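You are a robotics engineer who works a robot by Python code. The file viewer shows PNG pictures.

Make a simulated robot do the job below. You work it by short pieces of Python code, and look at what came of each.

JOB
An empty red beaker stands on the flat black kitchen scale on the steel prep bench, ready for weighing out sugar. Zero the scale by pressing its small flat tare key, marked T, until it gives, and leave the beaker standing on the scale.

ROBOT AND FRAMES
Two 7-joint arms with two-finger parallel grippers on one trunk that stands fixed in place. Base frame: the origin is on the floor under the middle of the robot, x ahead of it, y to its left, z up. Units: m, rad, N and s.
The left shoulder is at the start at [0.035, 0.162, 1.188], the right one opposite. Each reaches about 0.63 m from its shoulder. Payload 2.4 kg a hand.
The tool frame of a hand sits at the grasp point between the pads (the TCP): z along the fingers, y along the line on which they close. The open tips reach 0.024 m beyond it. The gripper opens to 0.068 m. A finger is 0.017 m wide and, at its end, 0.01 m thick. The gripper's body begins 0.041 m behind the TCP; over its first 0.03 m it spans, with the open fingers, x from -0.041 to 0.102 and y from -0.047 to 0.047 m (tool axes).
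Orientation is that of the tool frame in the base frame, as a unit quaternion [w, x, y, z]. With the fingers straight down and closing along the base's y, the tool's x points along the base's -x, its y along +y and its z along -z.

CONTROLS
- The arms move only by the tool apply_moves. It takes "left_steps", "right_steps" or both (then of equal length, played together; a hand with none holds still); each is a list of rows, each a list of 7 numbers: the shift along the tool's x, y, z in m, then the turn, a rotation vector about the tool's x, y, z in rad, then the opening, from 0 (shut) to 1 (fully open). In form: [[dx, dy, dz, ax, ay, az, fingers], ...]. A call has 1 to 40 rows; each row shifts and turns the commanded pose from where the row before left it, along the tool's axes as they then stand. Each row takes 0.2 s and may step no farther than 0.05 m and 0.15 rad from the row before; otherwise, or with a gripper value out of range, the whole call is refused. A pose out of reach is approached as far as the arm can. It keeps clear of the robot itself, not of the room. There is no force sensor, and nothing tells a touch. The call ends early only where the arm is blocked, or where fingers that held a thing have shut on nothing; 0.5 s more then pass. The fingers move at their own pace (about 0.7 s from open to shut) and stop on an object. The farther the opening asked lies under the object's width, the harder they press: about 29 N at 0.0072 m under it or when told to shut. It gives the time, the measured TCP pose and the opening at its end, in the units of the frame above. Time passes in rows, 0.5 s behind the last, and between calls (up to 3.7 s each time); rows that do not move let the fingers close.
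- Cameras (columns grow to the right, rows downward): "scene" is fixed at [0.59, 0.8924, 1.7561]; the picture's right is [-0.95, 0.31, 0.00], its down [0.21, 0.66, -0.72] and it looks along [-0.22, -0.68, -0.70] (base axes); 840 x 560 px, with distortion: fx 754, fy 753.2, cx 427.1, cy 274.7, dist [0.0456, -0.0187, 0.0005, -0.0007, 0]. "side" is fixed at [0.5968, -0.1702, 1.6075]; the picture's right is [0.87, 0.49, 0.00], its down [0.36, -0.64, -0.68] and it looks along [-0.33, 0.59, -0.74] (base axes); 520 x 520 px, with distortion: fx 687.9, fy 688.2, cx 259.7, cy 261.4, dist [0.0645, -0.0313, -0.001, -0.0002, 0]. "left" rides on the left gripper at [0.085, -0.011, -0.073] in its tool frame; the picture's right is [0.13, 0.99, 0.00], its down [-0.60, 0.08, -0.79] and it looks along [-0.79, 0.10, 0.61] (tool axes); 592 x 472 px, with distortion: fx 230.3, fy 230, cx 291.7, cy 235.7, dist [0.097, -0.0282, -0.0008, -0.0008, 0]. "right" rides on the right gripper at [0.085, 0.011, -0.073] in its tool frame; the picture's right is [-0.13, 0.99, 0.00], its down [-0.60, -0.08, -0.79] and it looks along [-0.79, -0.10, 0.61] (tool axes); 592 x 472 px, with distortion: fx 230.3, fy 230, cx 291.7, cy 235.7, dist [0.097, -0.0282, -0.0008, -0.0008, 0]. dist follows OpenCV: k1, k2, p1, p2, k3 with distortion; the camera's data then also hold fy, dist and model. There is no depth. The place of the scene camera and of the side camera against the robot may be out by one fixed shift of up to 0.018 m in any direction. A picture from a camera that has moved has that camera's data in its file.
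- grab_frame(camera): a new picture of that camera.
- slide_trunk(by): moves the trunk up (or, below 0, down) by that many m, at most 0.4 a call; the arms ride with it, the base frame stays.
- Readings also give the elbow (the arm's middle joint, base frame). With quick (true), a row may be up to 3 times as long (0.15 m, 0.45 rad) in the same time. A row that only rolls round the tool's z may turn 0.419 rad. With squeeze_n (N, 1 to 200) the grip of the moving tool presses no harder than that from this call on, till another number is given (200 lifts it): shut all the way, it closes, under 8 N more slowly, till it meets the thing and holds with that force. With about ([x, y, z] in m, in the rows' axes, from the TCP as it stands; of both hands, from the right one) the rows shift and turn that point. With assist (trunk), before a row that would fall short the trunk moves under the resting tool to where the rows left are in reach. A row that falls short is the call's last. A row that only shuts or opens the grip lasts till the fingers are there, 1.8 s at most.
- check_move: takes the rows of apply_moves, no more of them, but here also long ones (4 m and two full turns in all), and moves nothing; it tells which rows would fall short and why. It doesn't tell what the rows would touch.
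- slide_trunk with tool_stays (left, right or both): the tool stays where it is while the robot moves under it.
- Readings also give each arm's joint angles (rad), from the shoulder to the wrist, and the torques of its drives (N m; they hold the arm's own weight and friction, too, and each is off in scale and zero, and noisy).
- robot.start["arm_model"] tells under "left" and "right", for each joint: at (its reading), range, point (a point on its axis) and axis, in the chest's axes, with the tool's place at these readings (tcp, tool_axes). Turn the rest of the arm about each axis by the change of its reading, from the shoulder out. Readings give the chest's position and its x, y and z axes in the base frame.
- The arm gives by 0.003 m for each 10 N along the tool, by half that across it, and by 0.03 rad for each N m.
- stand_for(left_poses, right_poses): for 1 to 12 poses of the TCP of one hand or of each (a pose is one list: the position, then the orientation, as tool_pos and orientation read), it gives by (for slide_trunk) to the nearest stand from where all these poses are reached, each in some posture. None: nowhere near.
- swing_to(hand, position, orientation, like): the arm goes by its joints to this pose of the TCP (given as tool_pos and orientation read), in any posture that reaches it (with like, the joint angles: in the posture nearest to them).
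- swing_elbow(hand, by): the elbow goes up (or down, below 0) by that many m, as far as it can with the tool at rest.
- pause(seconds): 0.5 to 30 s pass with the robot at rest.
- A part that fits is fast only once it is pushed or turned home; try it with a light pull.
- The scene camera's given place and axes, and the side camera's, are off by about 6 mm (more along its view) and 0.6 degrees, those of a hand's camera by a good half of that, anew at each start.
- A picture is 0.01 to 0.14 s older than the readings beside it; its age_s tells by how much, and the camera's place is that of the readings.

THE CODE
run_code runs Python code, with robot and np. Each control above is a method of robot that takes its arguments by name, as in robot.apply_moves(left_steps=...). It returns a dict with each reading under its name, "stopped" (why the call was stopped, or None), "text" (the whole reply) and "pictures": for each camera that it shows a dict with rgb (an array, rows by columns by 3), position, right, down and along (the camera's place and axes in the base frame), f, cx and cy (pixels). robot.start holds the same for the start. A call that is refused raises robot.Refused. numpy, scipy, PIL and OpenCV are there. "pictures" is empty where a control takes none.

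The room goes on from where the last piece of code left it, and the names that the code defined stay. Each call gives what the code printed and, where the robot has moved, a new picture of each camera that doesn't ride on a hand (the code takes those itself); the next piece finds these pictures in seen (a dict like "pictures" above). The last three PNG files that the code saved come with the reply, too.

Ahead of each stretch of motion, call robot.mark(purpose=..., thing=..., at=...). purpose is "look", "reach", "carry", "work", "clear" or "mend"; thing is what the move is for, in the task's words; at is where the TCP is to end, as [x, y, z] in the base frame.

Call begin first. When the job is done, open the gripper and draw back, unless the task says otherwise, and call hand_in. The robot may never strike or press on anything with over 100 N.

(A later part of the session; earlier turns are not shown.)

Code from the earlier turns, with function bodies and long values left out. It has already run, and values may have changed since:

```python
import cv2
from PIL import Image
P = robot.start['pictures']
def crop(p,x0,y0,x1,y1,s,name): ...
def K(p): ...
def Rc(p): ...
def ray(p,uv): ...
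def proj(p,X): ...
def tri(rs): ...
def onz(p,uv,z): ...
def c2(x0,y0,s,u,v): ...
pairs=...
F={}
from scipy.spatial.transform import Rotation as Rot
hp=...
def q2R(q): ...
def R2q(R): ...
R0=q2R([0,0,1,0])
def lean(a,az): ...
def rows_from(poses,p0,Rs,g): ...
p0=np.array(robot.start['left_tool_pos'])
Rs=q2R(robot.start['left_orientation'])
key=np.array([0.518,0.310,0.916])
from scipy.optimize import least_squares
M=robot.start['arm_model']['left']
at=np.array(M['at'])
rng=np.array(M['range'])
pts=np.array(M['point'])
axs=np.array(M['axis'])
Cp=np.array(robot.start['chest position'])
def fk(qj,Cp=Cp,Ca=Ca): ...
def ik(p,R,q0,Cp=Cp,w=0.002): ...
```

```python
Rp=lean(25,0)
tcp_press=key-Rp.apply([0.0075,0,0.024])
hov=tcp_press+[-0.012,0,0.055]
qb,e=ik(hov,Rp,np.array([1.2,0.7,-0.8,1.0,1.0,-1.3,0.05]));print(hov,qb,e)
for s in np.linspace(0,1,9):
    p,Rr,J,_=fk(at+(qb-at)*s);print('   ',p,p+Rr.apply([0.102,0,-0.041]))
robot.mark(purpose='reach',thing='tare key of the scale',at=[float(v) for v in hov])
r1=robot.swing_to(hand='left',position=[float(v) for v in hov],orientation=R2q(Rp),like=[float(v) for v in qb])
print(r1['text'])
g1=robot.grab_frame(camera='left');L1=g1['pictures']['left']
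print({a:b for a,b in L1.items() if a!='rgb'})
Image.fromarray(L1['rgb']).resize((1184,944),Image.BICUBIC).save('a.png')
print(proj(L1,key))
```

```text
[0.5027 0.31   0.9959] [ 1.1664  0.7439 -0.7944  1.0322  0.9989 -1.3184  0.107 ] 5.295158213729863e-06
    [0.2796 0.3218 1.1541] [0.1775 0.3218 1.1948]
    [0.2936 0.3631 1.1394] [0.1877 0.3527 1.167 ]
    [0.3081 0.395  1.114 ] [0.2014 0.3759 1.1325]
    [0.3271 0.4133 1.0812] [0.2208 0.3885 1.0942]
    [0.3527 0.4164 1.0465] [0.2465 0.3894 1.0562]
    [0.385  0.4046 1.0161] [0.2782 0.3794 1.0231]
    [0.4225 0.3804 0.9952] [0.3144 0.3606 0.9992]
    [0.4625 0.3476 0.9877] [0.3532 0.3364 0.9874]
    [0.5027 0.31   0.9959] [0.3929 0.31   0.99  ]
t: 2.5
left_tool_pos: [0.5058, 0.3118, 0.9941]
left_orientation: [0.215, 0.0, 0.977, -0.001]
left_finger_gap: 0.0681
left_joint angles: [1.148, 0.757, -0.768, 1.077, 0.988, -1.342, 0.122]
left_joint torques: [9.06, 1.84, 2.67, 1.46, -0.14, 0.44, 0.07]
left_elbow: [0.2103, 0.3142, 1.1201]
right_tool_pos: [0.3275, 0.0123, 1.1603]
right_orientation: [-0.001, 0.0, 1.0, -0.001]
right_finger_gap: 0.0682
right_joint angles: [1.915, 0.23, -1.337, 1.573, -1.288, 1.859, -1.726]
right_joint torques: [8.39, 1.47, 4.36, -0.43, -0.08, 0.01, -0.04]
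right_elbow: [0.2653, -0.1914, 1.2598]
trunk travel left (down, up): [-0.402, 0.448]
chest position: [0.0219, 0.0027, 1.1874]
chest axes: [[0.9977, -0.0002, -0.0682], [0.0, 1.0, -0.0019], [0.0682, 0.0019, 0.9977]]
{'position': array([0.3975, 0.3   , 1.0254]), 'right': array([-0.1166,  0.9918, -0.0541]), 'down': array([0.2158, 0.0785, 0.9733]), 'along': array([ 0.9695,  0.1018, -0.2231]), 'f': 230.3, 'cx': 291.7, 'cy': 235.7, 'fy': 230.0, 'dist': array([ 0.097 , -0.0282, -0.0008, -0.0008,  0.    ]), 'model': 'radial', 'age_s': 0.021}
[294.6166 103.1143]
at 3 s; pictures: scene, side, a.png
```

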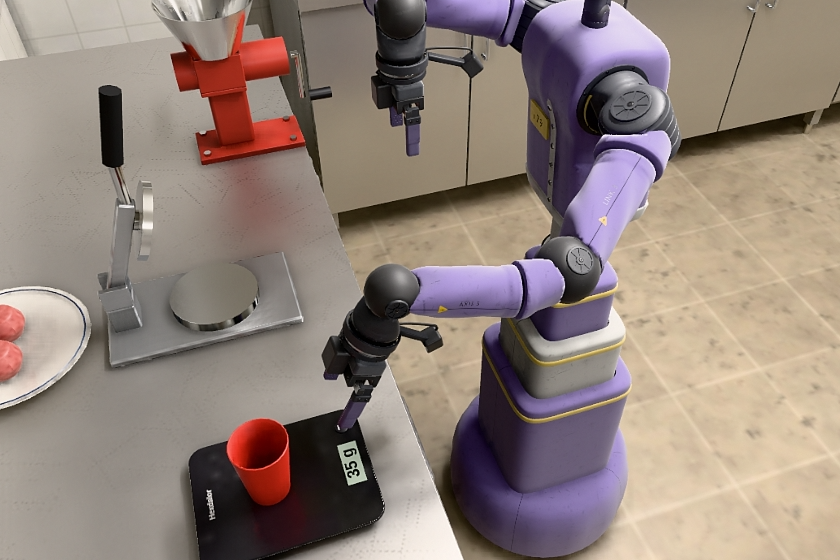

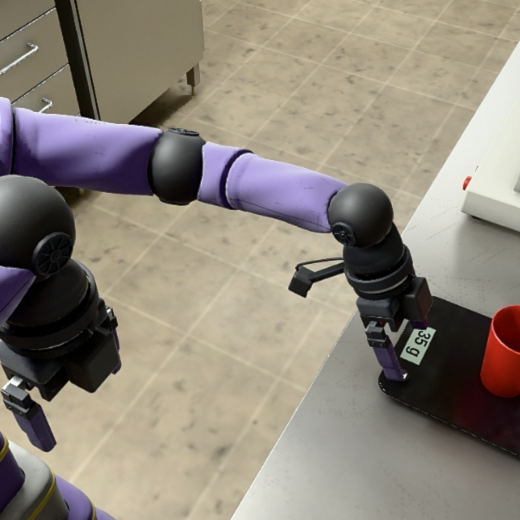

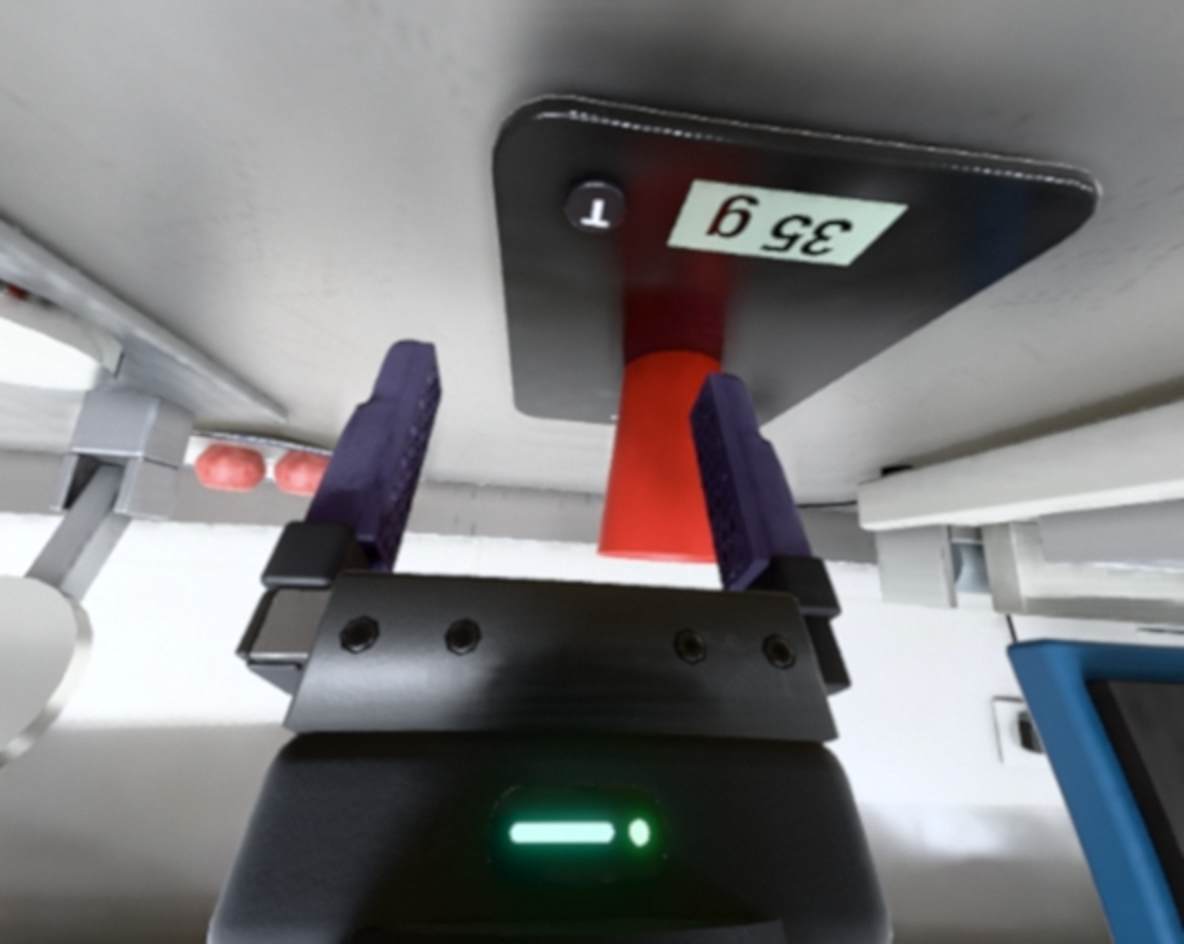

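```python
crop(L1,270,70,470,150,6,'a.png')
crop(L1,180,155,390,225,6,'b.png')
crop(L1,275,80,325,125,18,'c.png')
p1=np.array(r1['left_tool_pos']);R1=q2R(r1['left_orientation'])
for sx in (1,-1):
  for sy in (-1,1):
    X=p1+R1.apply([0.0085*sx,0.034*sy,0.024]);u=proj(L1,X);print(sx,sy,u,(u+.5-[180,155])*6-.5,proj(seen['side'],X),proj(seen['scene'],X))
```

```text
1 -1 [228.2658 170.2941] [292.0945  94.2643] [387.4412 363.8095] [342.5972 379.8508]
1 1 [358.1512 183.8768] [1071.4074  175.761 ] [409.5631 321.3001] [355.0928 421.4792]
-1 -1 [231.1642 195.4904] [309.485  245.4424] [401.6014 365.9103] [330.5151 379.3804]
-1 1 [347.7511 206.3949] [1009.0064  310.8693] [423.3134 322.7215] [342.5196 421.363 ]
at 3 s; pictures: a.png, b.png, c.png
```

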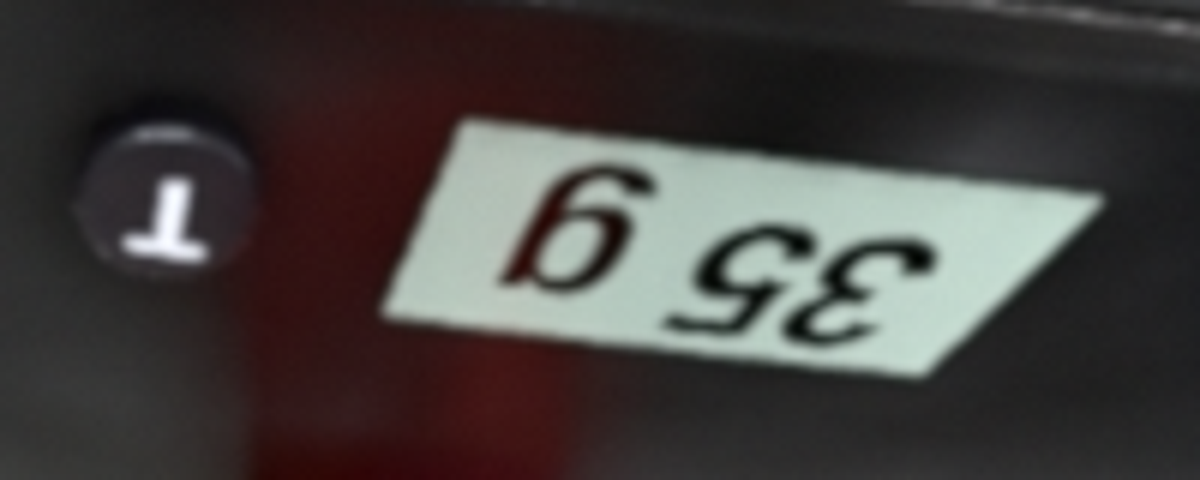

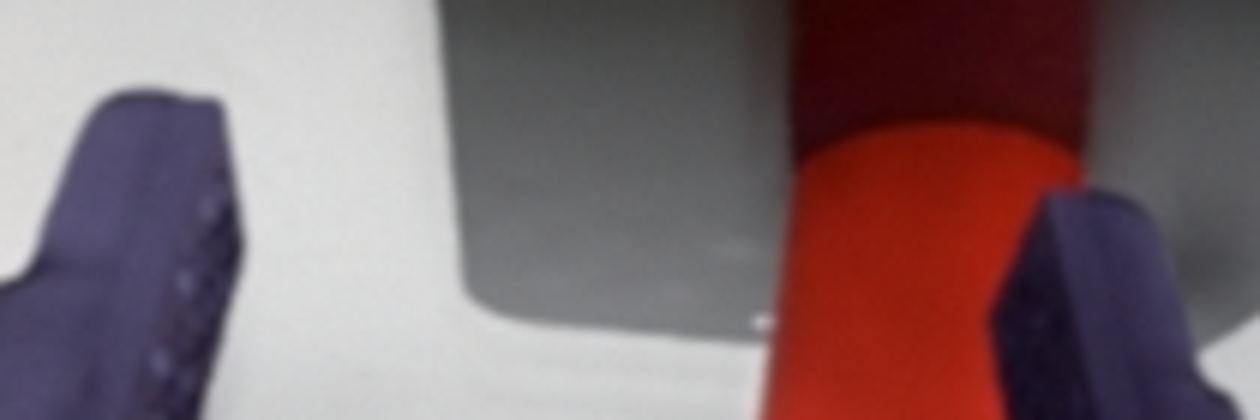

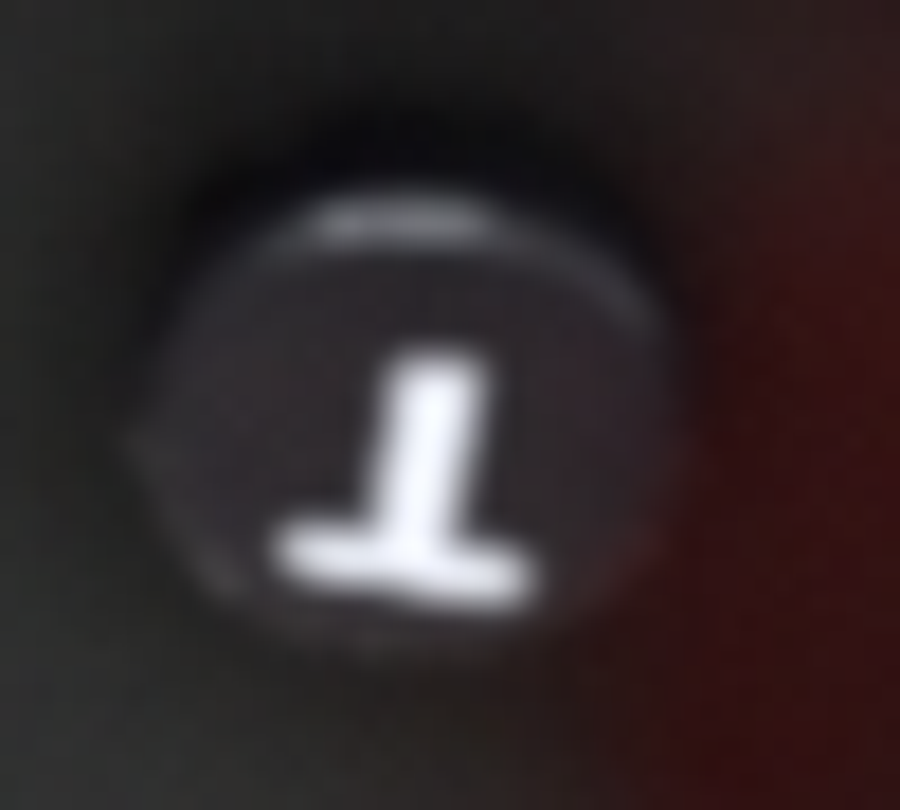

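```python
S1=dict(seen)
pR=np.array(robot.start['right_tool_pos']);RR_=q2R(robot.start['right_orientation'])
names=['T','d1','d2','d3','d4'];cams=['scene','side','left','right']
obs=[]
for k,(a,b) in pairs.items():
    obs+= [('scene',P['scene'],k,c2(300,395,8,*a),.5),('side',P['side'],k,c2(365,310,8,*b),.5)]
for k,(a,b) in hp.items():
    obs+= [('left',P['left'],k,c2(250,185,8,*a),.7),('right',P['right'],k,c2(470,135,7,*b),.7)]
for k,a in {'d1':(462,117),'d2':(379,317),'d3':(925,379),'d4':(1108,194)}.items(): obs.append(('left',L1,k,c2(270,70,6,*a),.7))
obs.append(('left',L1,'T',c2(275,80,18,418,440),.7))
# finger corners: (cam,pic,pose,sx,sy,uv,sigma)
fobs=[('left',L1,(p1,R1),1,-1,c2(180,155,6,222,100),1),('left',L1,(p1,R1),-1,-1,c2(180,155,6,245,243),1),
('left',L1,(p1,R1),1,1,c2(180,155,6,1046,193),1),('left',L1,(p1,R1),-1,1,c2(180,155,6,990,320),1),
('side',P['side'],(p0,Rs),1,1,c2(185,110,9,548,390),1),('side',P['side'],(p0,Rs),-1,1,c2(185,110,9,658,432),1),('side',P['side'],(p0,Rs),-1,-1,c2(185,110,9,368,757),1),
('side',P['side'],(pR,RR_),-1,-1,c2(0,370,9,512,663),1.5),
('right',P['right'],(pR,RR_),1,-1,c2(0,0,2,457,377),1.2),('right',P['right'],(pR,RR_),1,1,c2(0,0,2,711,353),1.2)]
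def adj(p,e):
    q=dict(p);R=Rc(p);q['position']=np.array(p['position'])+R@e[:3];R=R@Rot.from_rotvec(e[3:]).as_matrix()
    q['right'],q['down'],q['along']=R.T;return q
def unpack(x): return {c:x[6*i:6*i+6] for i,c in enumerate(cams)},{n:x[24+3*i:27+3*i] for i,n in enumerate(names)},x[39:]
def res(x):
    E,X,g=unpack(x);r=[]
    for c,p,k,uv,s in obs: r+=list((proj(adj(p,E[c]),X[k])-uv)/s)
    for c,p,(pp,R),sx,sy,uv,s in fobs: r+=list((proj(adj(p,E[c]),pp+R.apply([g[0]*sx,g[1]*sy,g[2]]))-uv)/s)
    for c in cams:
        st,sr=(0.01,0.008) if c in('scene','side') else (0.0025,0.005)
        r+=list(E[c][:3]/st)+list(E[c][3:]/sr)
    r+=list((g-[0.0085,0.034,0.0235])/[0.0005,0.001,0.0005])
    return np.array(r)
x0=np.r_[np.zeros(24),np.concatenate([F[n] for n in names]),0.0085,0.034,0.0235]
sol=least_squares(res,x0,x_scale=0.001);E,X,g=unpack(sol.x)
print(E,X,g,sol.cost,np.abs(sol.fun).max(),np.sqrt(np.diag(np.linalg.inv(sol.jac.T@sol.jac)))[24:27],sep='\n')
crop(S1['side'],350,300,450,400,9,'a.png');crop(S1['scene'],305,350,405,450,9,'b.png')
for sx in (1,-1):
  for sy in (-1,1):
    Y=p1+R1.apply([g[0]*sx,g[1]*sy,g[2]]);print(sx,sy,(proj(adj(S1['side'],E['side']),Y)+.5-[350,300])*9,(proj(adj(S1['scene'],E['scene']),Y)+.5-[305,350])*9)
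```

```text
{'scene': array([ 0.004 , -0.    , -0.0049,  0.0007,  0.0042,  0.0026]), 'side': array([-0.0023, -0.0068, -0.0051,  0.0019, -0.0027, -0.0077]), 'left': array([ 0.0035, -0.0012,  0.0017, -0.0047,  0.0031, -0.0025]), 'right': array([-0.0008, -0.0006, -0.0044,  0.0022,  0.0035, -0.0016])}
{'T': array([0.5152, 0.3153, 0.9189]), 'd1': array([0.5028, 0.3399, 0.917 ]), 'd2': array([0.5278, 0.34  , 0.9174]), 'd3': array([0.5275, 0.4013, 0.9177]), 'd4': array([0.5023, 0.4008, 0.9173])}
[0.0081 0.0351 0.0234]
12.957117970077814
1.76301071992301
[0.0012 0.0005 0.001 ]
1 -1 [360.6227 653.8391] [289.4127 267.8044]
1 1 [567.773  259.3185] [404.9306 652.8086]
-1 -1 [481.4575 673.4842] [186.0929 264.0291]
-1 1 [685.0494 272.8917] [297.299  652.1812]
at 3 s; pictures: a.png, b.png
```

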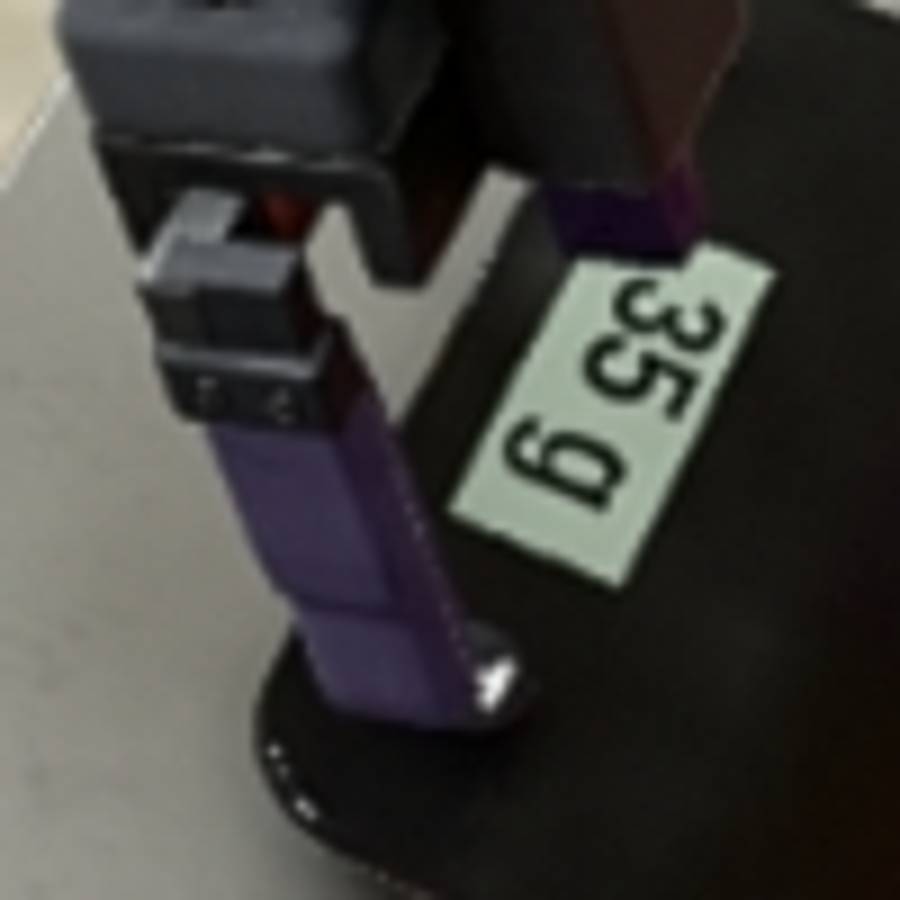

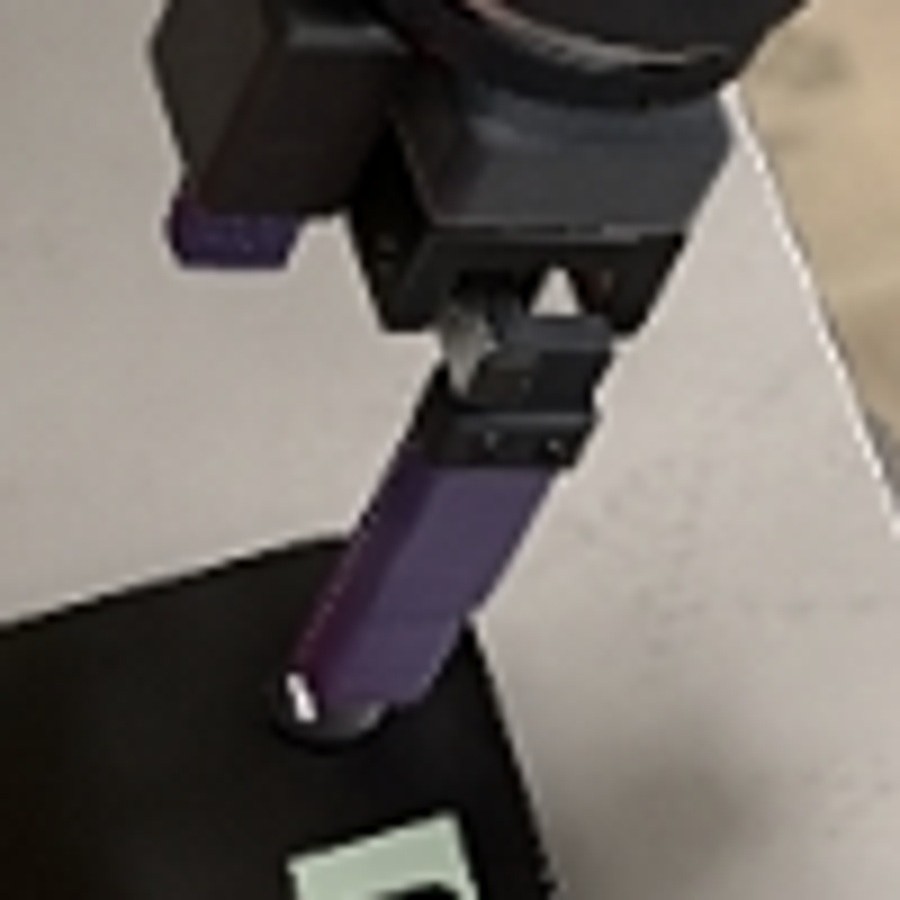

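```python
key=X['T'].copy();edge=np.array([0.0078,0,0.0238])
tcp_press=key-Rp.apply(edge)
pre=tcp_press+[0,0,0.010]
ss=[0.12,0.35,0.62,0.85,0.96,1.0]
rows=rows_from([(p1+(pre-p1)*s,R1) for s in ss],p1,R1,0.0)
chk=robot.check_move(left_steps=rows+rows_from([(pre-[0,0,0.018],R1)],pre,R1,0.0));print(chk['text'])
assert 'every row' in chk['text']
robot.mark(purpose='reach',thing='tare key of the scale',at=[float(v) for v in pre])
r2=robot.apply_moves(left_steps=rows);print(pre,r2['text'])
L2=robot.grab_frame(camera='left')['pictures']['left']
p2=np.array(r2['left_tool_pos']);R2=q2R(r2['left_orientation'])
print('edge',p2+R2.apply(edge))
crop(L2,230,110,410,230,6,'a.png')
A=adj(L2,E['left'])
for n in names: print(n,(proj(A,X[n])+.5-[230,110])*6)
print((proj(A,p2+R2.apply(edge))+.5-[230,110])*6)
Image.fromarray(L2['rgb']).resize((1184,944),Image.BICUBIC).save('b.png')
```

```text
every row is in reach
[0.5122 0.3153 0.9537] t: 4.9
left_tool_pos: [0.5092, 0.3141, 0.9553]
left_orientation: [0.216, 0.0, 0.976, 0.0]
left_finger_gap: 0.0001
left_joint angles: [1.093, 0.709, -0.77, 0.965, 0.97, -1.223, 0.066]
left_joint torques: [9.61, 2.17, 2.32, 1.83, -0.03, 0.43, 0.06]
left_elbow: [0.2124, 0.3036, 1.1016]
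right_tool_pos: [0.3274, 0.0121, 1.1602]
right_orientation: [-0.001, 0.001, 1.0, -0.001]
right_finger_gap: 0.0682
right_joint angles: [1.915, 0.23, -1.337, 1.573, -1.288, 1.859, -1.724]
right_joint torques: [8.81, 0.97, 4.31, -0.68, -0.11, 0.05, -0.03]
right_elbow: [0.2653, -0.1914, 1.2598]
left joints allow a turn about the tool's z of: [3.142, -3.665]
trunk travel left (down, up): [-0.402, 0.448]
chest position: [0.0219, 0.0025, 1.1875]
chest axes: [[0.9977, -0.0001, -0.0682], [0.0, 1.0, -0.0017], [0.0682, 0.0017, 0.9977]]
edge [0.5122 0.3141 0.9304]
T [366.0556 306.9032]
d1 [683.897  238.7806]
d2 [598.1597 388.7989]
d3 [1191.3041  447.8155]
d4 [1401.5907  311.595 ]
[348.7494 411.6266]
at 5 s; pictures: scene, side, a.png, b.png
```

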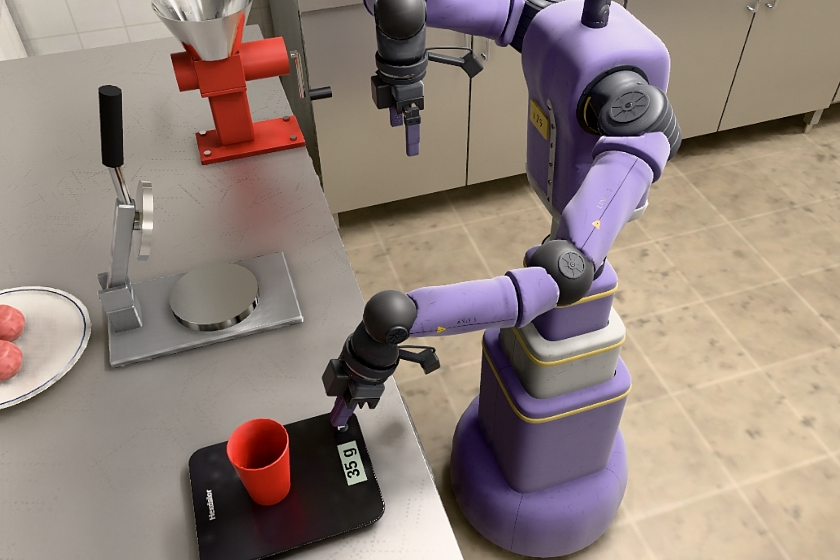

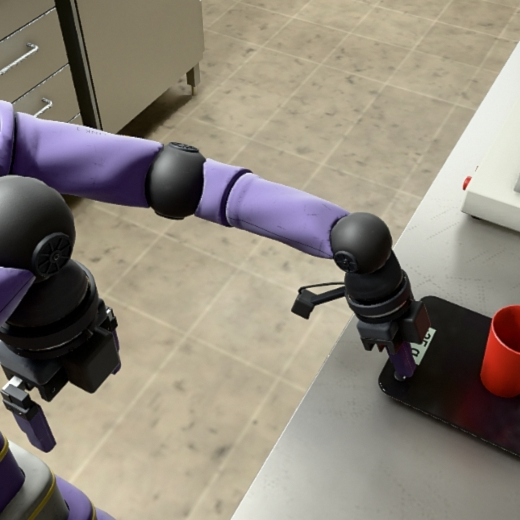

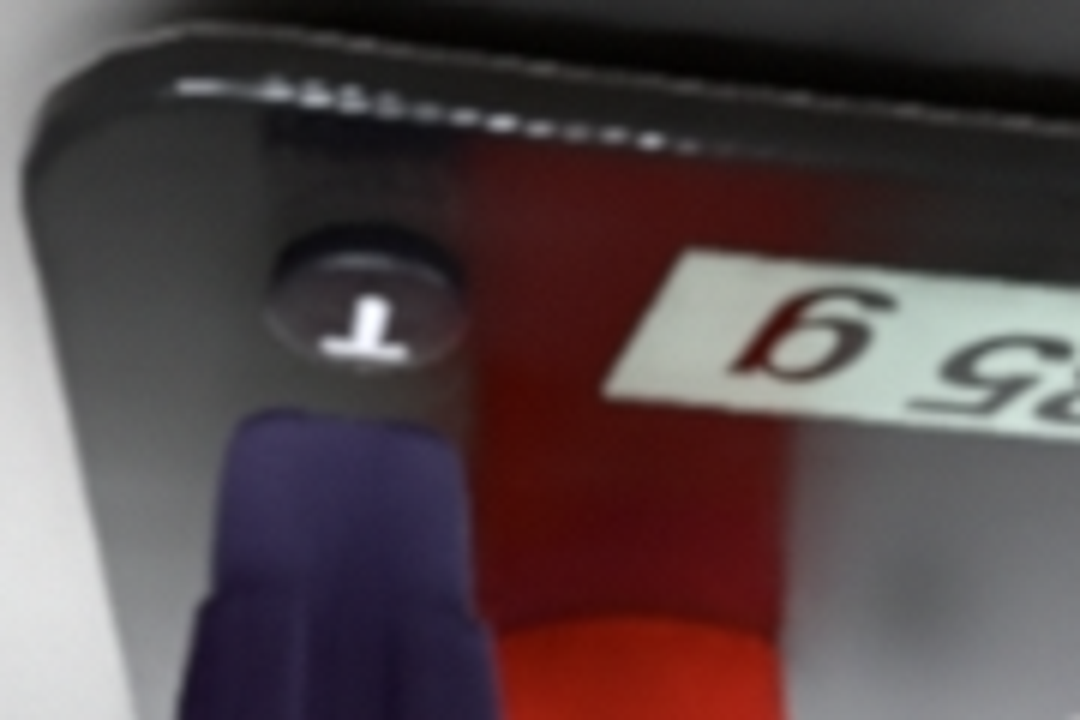

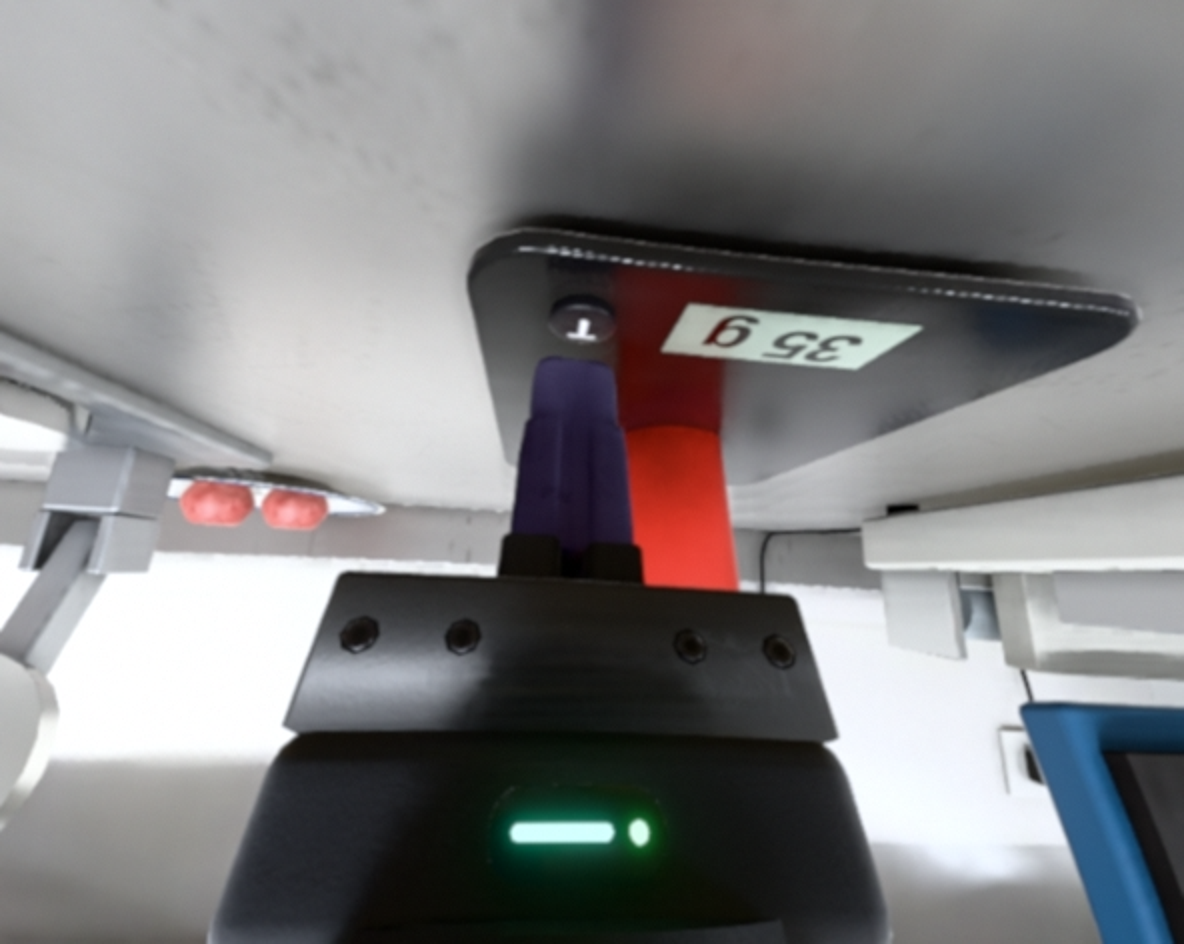

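```python
for k,a in {'T':(367,312),'d1':(687,247),'d2':(599,396)}.items(): obs.append(('left',L2,k,c2(230,110,6,*a),.7))
for k,a in {'d3':(859,369),'d4':(923,326)}.items(): obs.append(('left',L2,k,c2(0,0,2,*a),1))
fobs+=[('scene',S1['scene'],(p1,R1),1,-1,c2(305,350,9,287,269),.7),('scene',S1['scene'],(p1,R1),-1,-1,c2(305,350,9,181,267),.7),('side',S1['side'],(p1,R1),-1,1,c2(350,300,9,684,269),.7)]
sol=least_squares(res,sol.x,x_scale=0.001);E,X,g=unpack(sol.x);print(X,g,sol.cost)
key=X['T'].copy();assert np.linalg.norm(key-[0.5152,0.3153,0.919])<0.003
touch=key-R2.apply(edge)
path=[touch+[-0.001,-0.0003,0.006],touch+[0,0,0.002],touch+[0,0,0.0],touch-[0,0,0.0015],touch-[0,0,0.003],touch-[0,0,0.004]]
robot.mark(purpose='work',thing='tare key of the scale',at=[float(v) for v in path[-1]])
r3=robot.apply_moves(left_steps=rows_from([(p,R2) for p in path],p2,R2,0.0));print(path[-1],r3['text'])
L3=robot.grab_frame(camera='left')['pictures']['left']
crop(L3,230,110,470,230,5,'a.png')
```

```text
{'T': array([0.515 , 0.3152, 0.9194]), 'd1': array([0.5027, 0.3398, 0.9177]), 'd2': array([0.5276, 0.3398, 0.9181]), 'd3': array([0.5273, 0.401 , 0.9182]), 'd4': array([0.5024, 0.4002, 0.9179])} [0.0081 0.0351 0.0234] 17.42017562447944
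[0.512  0.3152 0.9403] t: 6.3
left_tool_pos: [0.5129, 0.3152, 0.9435]
left_orientation: [0.218, 0.0, 0.976, 0.0]
left_finger_gap: 0.0001
left_joint angles: [1.086, 0.682, -0.771, 0.906, 0.965, -1.176, 0.037]
left_joint torques: [5.04, 2.07, 0.65, 1.3, 0.15, -0.5, 0.13]
left_elbow: [0.2114, 0.2975, 1.0972]
right_tool_pos: [0.3278, 0.0124, 1.16]
right_orientation: [-0.001, 0.001, 1.0, -0.001]
right_finger_gap: 0.0682
right_joint angles: [1.915, 0.229, -1.337, 1.571, -1.29, 1.857, -1.726]
right_joint torques: [8.97, 1.64, 4.48, -0.35, -0.01, 0.04, 0.03]
right_elbow: [0.2653, -0.1914, 1.2598]
left joints allow a turn about the tool's z of: [2.967, -3.142]
trunk travel left (down, up): [-0.402, 0.448]
chest position: [0.0219, 0.0025, 1.1875]
chest axes: [[0.9977, -0.0001, -0.0681], [0.0, 1.0, -0.0017], [0.0681, 0.0017, 0.9977]]
at 6 s; pictures: scene, side, a.png
```

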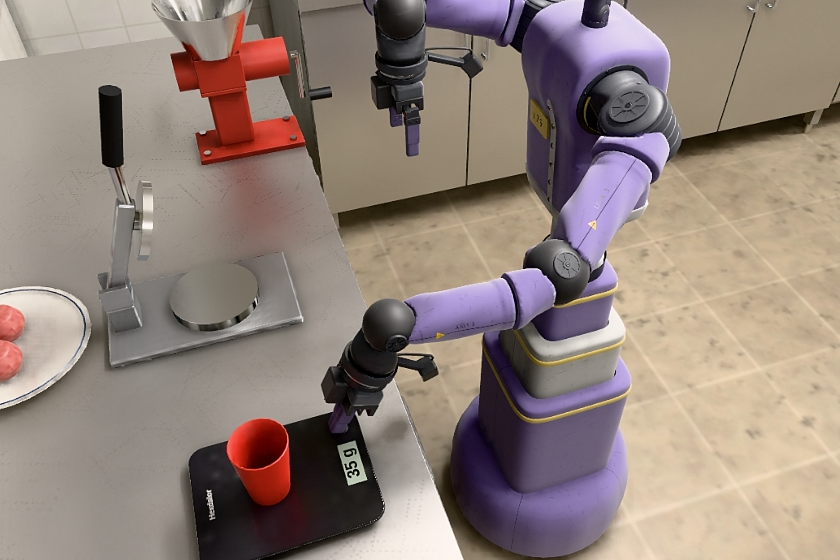

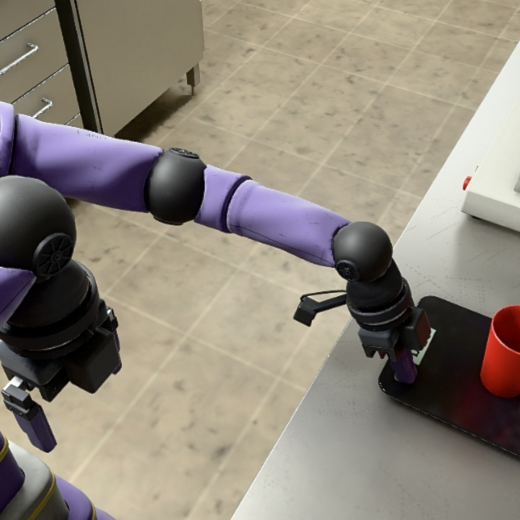

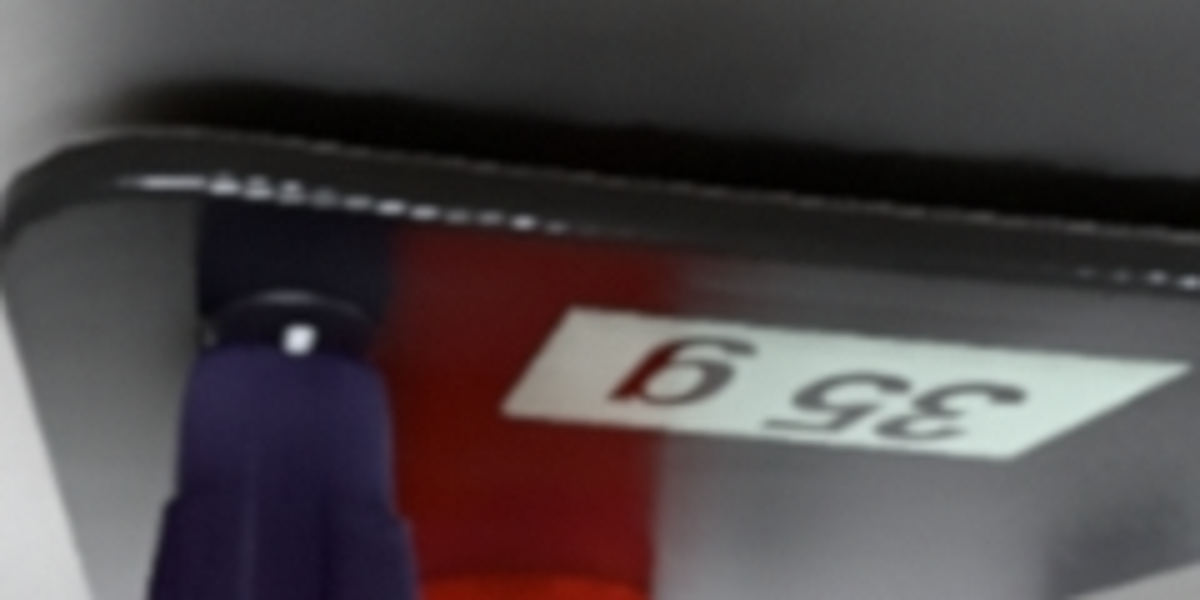

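```python
g4=robot.grab_frame(camera='left');L4=g4['pictures']['left'];print(g4['text'])
def gam(p,x0,y0,x1,y1,s):
    a=(p['rgb'][y0:y1,x0:x1]/255.)**0.5*255
    return np.array(Image.fromarray(a.astype(np.uint8)).resize(((x1-x0)*s,(y1-y0)*s),Image.BICUBIC))
Image.fromarray(np.vstack([gam(L2,262,138,357,183,12),gam(L4,262,153,357,198,12)])).save('a.png')
crop(L4,230,110,470,230,5,'b.png')
for L,y0,o in((L2,138,0),(L4,153,540)):
    A=adj(L,E['left'])
    for n,Y in (('d1',X['d1']),('d2',X['d2']),('front',key+[-0.008,0,0]),('front-1mm',key+[-0.008,0,-0.001])): print(n,(proj(A,Y)+.5-[262,y0])*12+[0,o])
```

```text
taken
d1 [986.6193 153.1408]
d2 [812.8759 451.3173]
front [370.7595 183.4748]
front-1mm [372.1085 161.2138]
d1 [958.7903 796.9084]
d2 [ 786.4125 1046.8779]
front [323.3801 823.0237]
front-1mm [324.8687 799.664 ]
at 6 s; pictures: a.png, b.png
```

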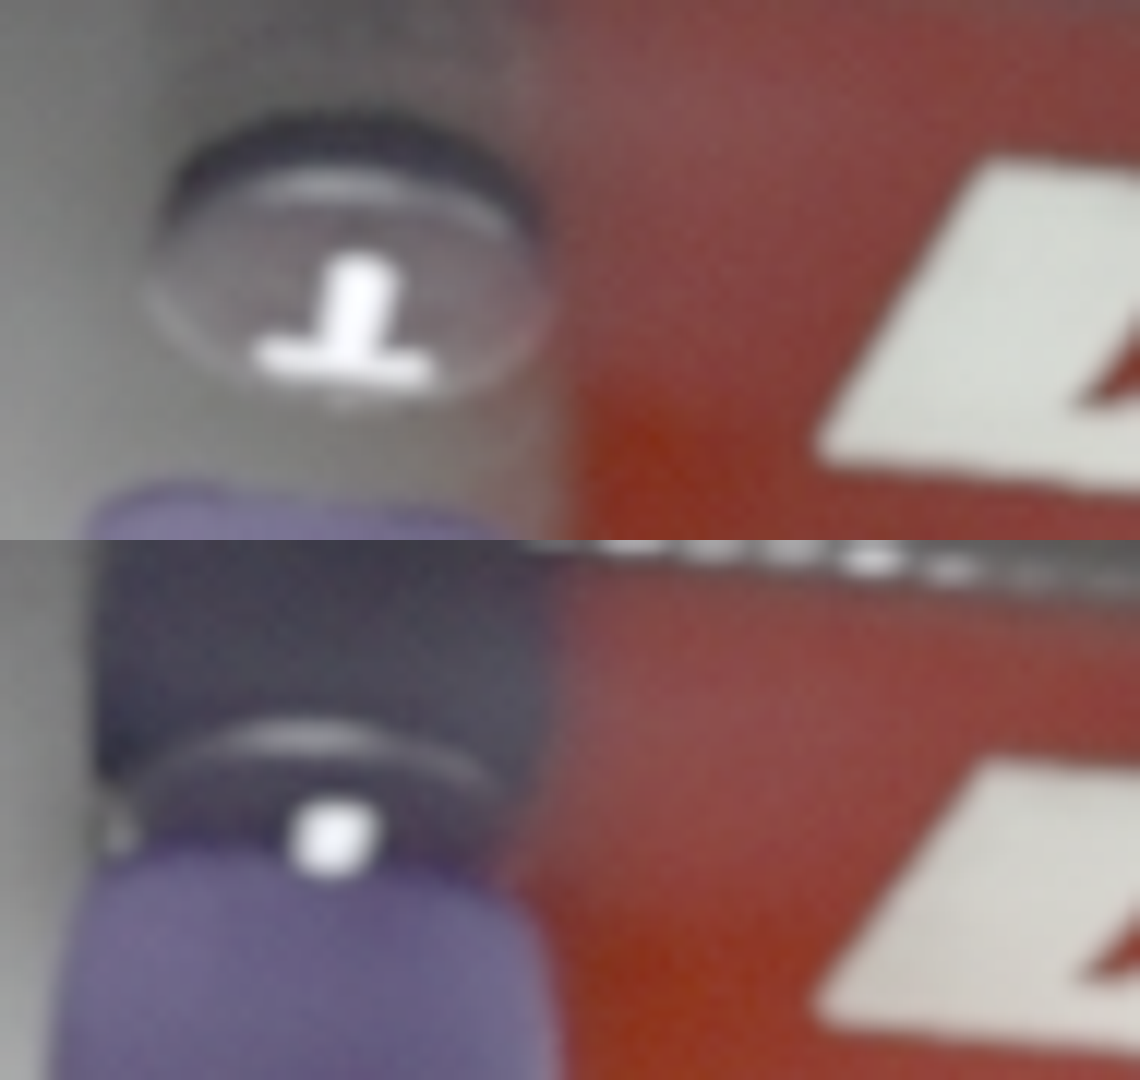

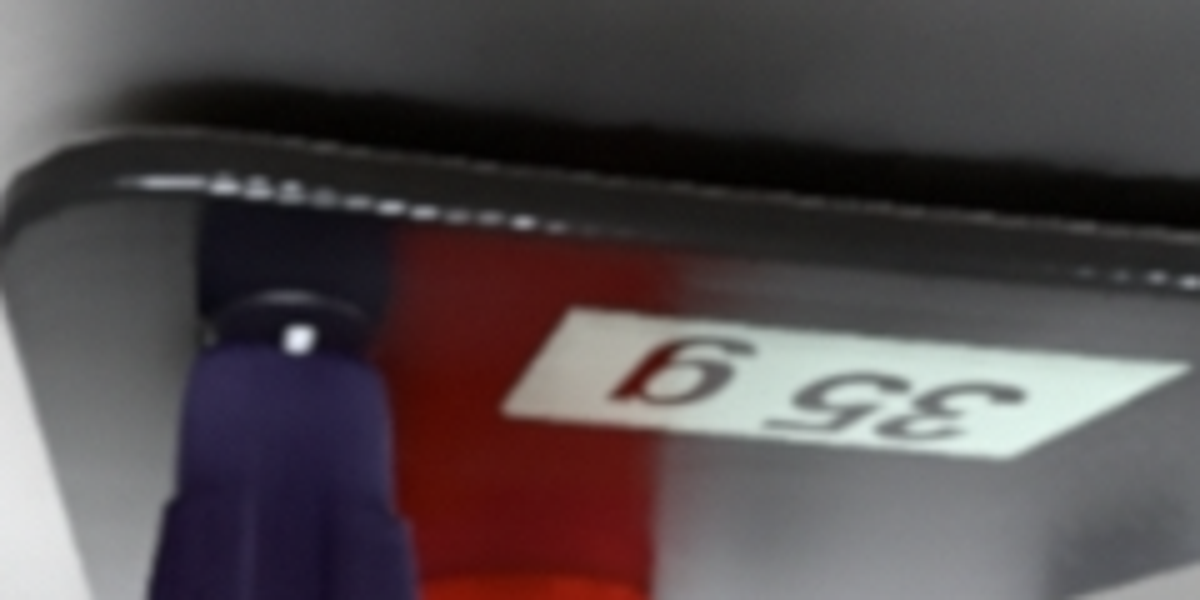

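```python
S3=dict(seen)
def shift(a,b,x0,y0,x1,y1):
    A=cv2.cvtColor(a['rgb'],cv2.COLOR_RGB2GRAY).astype(np.float32)[y0:y1,x0:x1];B=cv2.cvtColor(b['rgb'],cv2.COLOR_RGB2GRAY).astype(np.float32)[y0:y1,x0:x1]
    c,W=cv2.findTransformECC(A,B,np.eye(2,3,dtype=np.float32),cv2.MOTION_TRANSLATION);return round(c,3),W[:,2]
for n,b in {'disp':(335,442,372,490),'beaker':(220,412,298,510),'corner':(360,490,395,535),'far':(180,438,215,475),'press':(100,300,160,370)}.items(): print(n,shift(P['scene'],S3['scene'],*b))
for n,b in {'corner':(370,384,420,415),'beaker':(475,300,520,400)}.items(): print(n,shift(P['side'],S3['side'],*b))
Image.fromarray(L4['rgb']).resize((1184,944),Image.BICUBIC).save('a.png')
```

```text
disp (0.971, array([0.121 , 0.0928], dtype=float32))
beaker (0.999, array([-0.0442, -0.0189], dtype=float32))
corner (0.977, array([-0.0914, -0.4227], dtype=float32))
far (1.0, array([-0.0051,  0.0291], dtype=float32))
press (0.998, array([ 0.0116, -0.0085], dtype=float32))
corner (0.996, array([ 0.2129, -0.3592], dtype=float32))
beaker (0.997, array([0.038 , 0.0174], dtype=float32))
at 6 s; pictures: a.png
```

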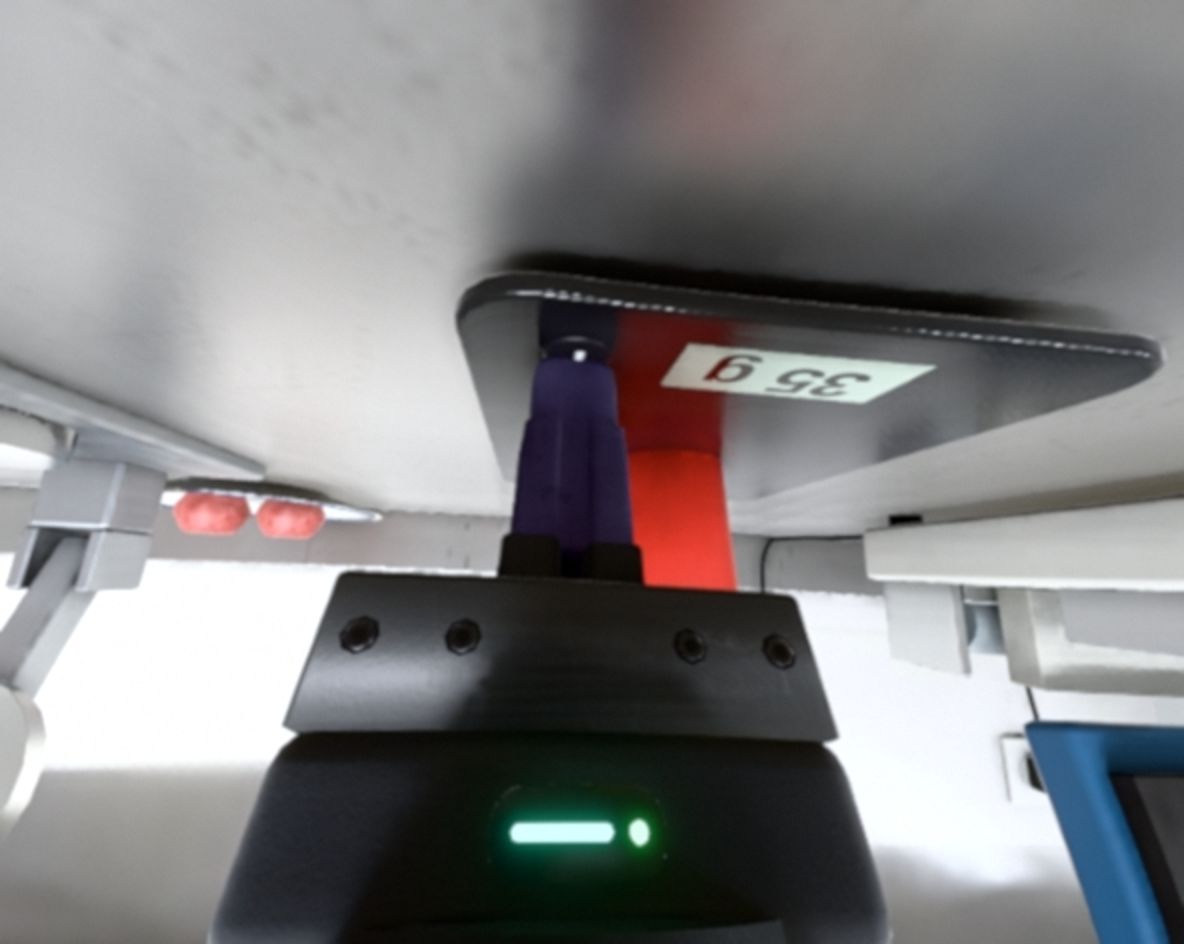

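```python
pc=path[-1]
up=[pc+d for d in ([0,0,0.006],[0,0,0.016],[-0.003,0,0.03],[-0.008,0,0.042])]
robot.mark(purpose='clear',thing='tare key of the scale',at=[float(v) for v in up[-1]])
r5=robot.apply_moves(left_steps=rows_from([(p,R2) for p in up],pc,R2,0.0));print(r5['text'])
L5=robot.grab_frame(camera='left')['pictures']['left']
Image.fromarray(L5['rgb']).resize((1184,944),Image.BICUBIC).save('a.png')
```

```text
t: 7.5
left_tool_pos: [0.5038, 0.3154, 0.9821]
left_orientation: [0.216, 0.0, 0.976, 0.0]
left_finger_gap: 0.0001
left_joint angles: [1.115, 0.752, -0.749, 1.056, 0.977, -1.307, 0.099]
left_joint torques: [8.74, 2.05, 2.4, 1.88, -0.08, 0.24, 0.11]
left_elbow: [0.2108, 0.3152, 1.1098]
right_tool_pos: [0.3277, 0.0121, 1.1602]
right_orientation: [-0.001, 0.001, 1.0, -0.001]
right_finger_gap: 0.0682
right_joint angles: [1.915, 0.23, -1.337, 1.571, -1.29, 1.859, -1.726]
right_joint torques: [8.66, 1.15, 4.4, -0.61, -0.08, 0.04, -0.01]
right_elbow: [0.2653, -0.1914, 1.2598]
left joints allow a turn about the tool's z of: [3.142, -3.84]
trunk travel left (down, up): [-0.402, 0.448]
chest position: [0.0219, 0.0026, 1.1874]
chest axes: [[0.9977, -0.0001, -0.0682], [0.0, 1.0, -0.0018], [0.0682, 0.0018, 0.9977]]
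at 7 s; pictures: scene, side, a.png
```

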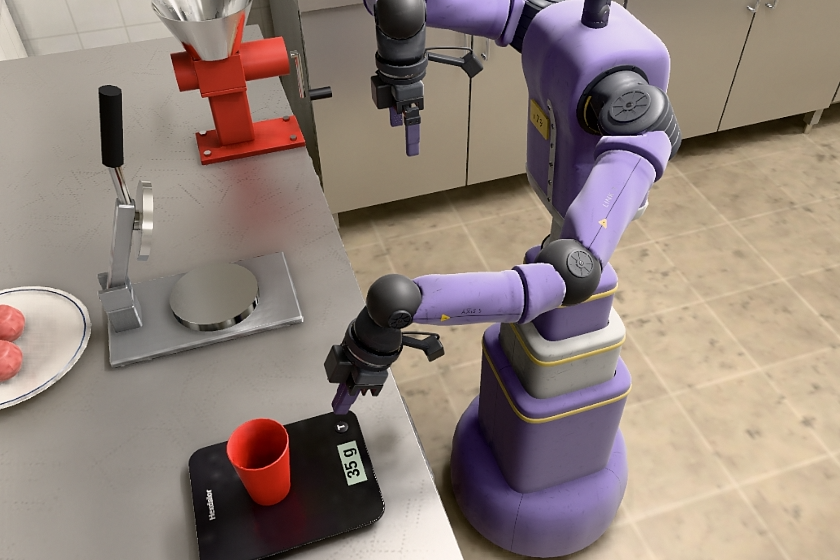

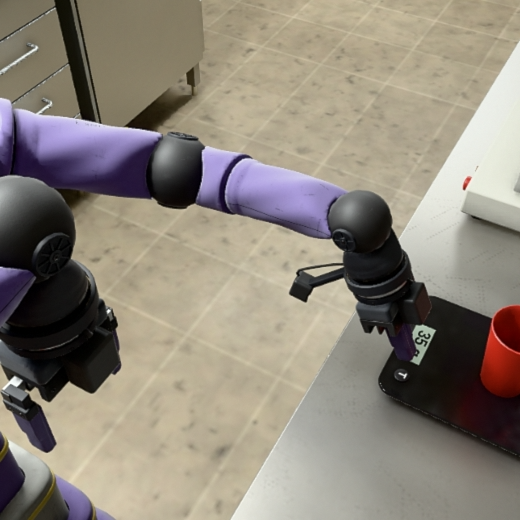

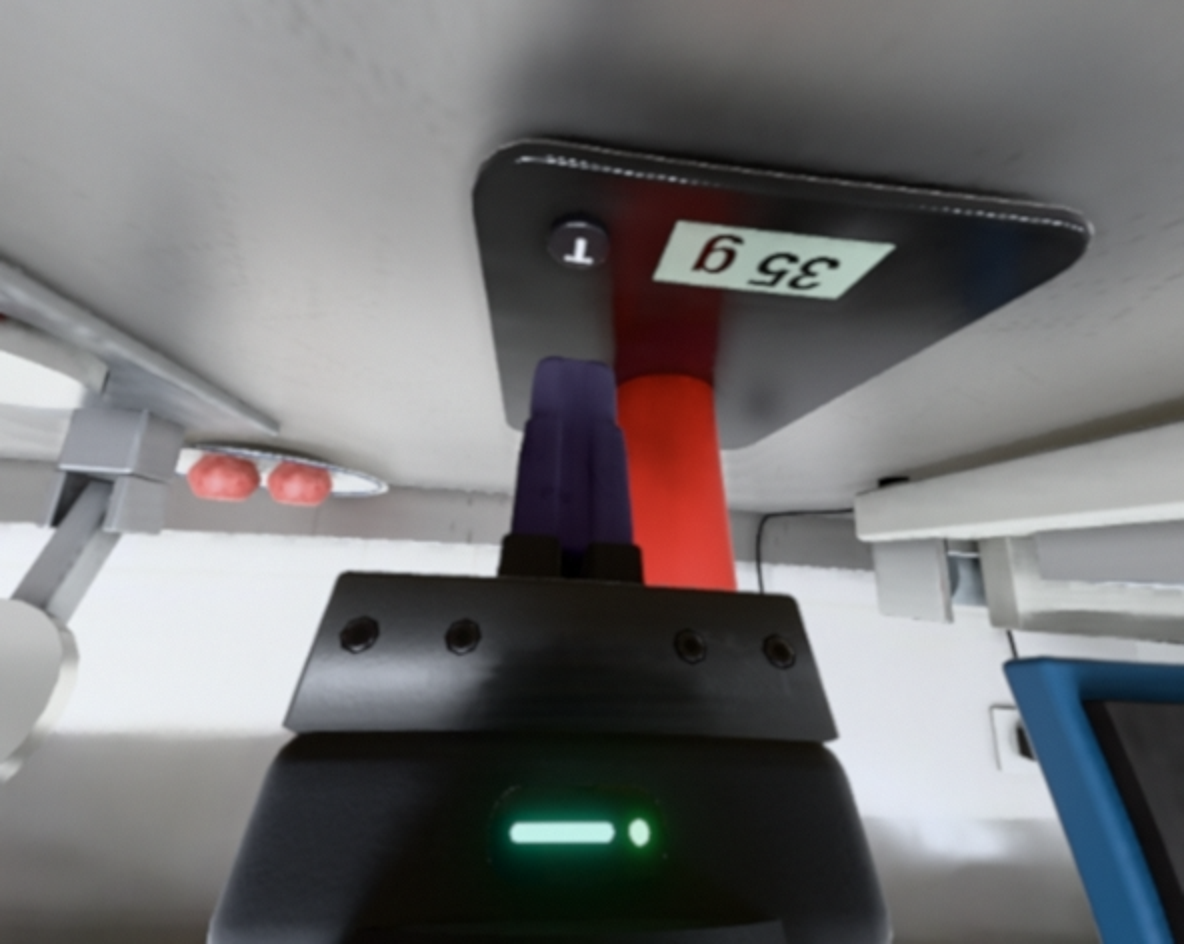

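```python
r6=robot.pause(seconds=2.0)
L6=robot.grab_frame(camera='left')['pictures']['left']
crop(L6,230,60,470,180,5,'a.png')
```

```text
at 9 s; pictures: scene, side, a.png
```

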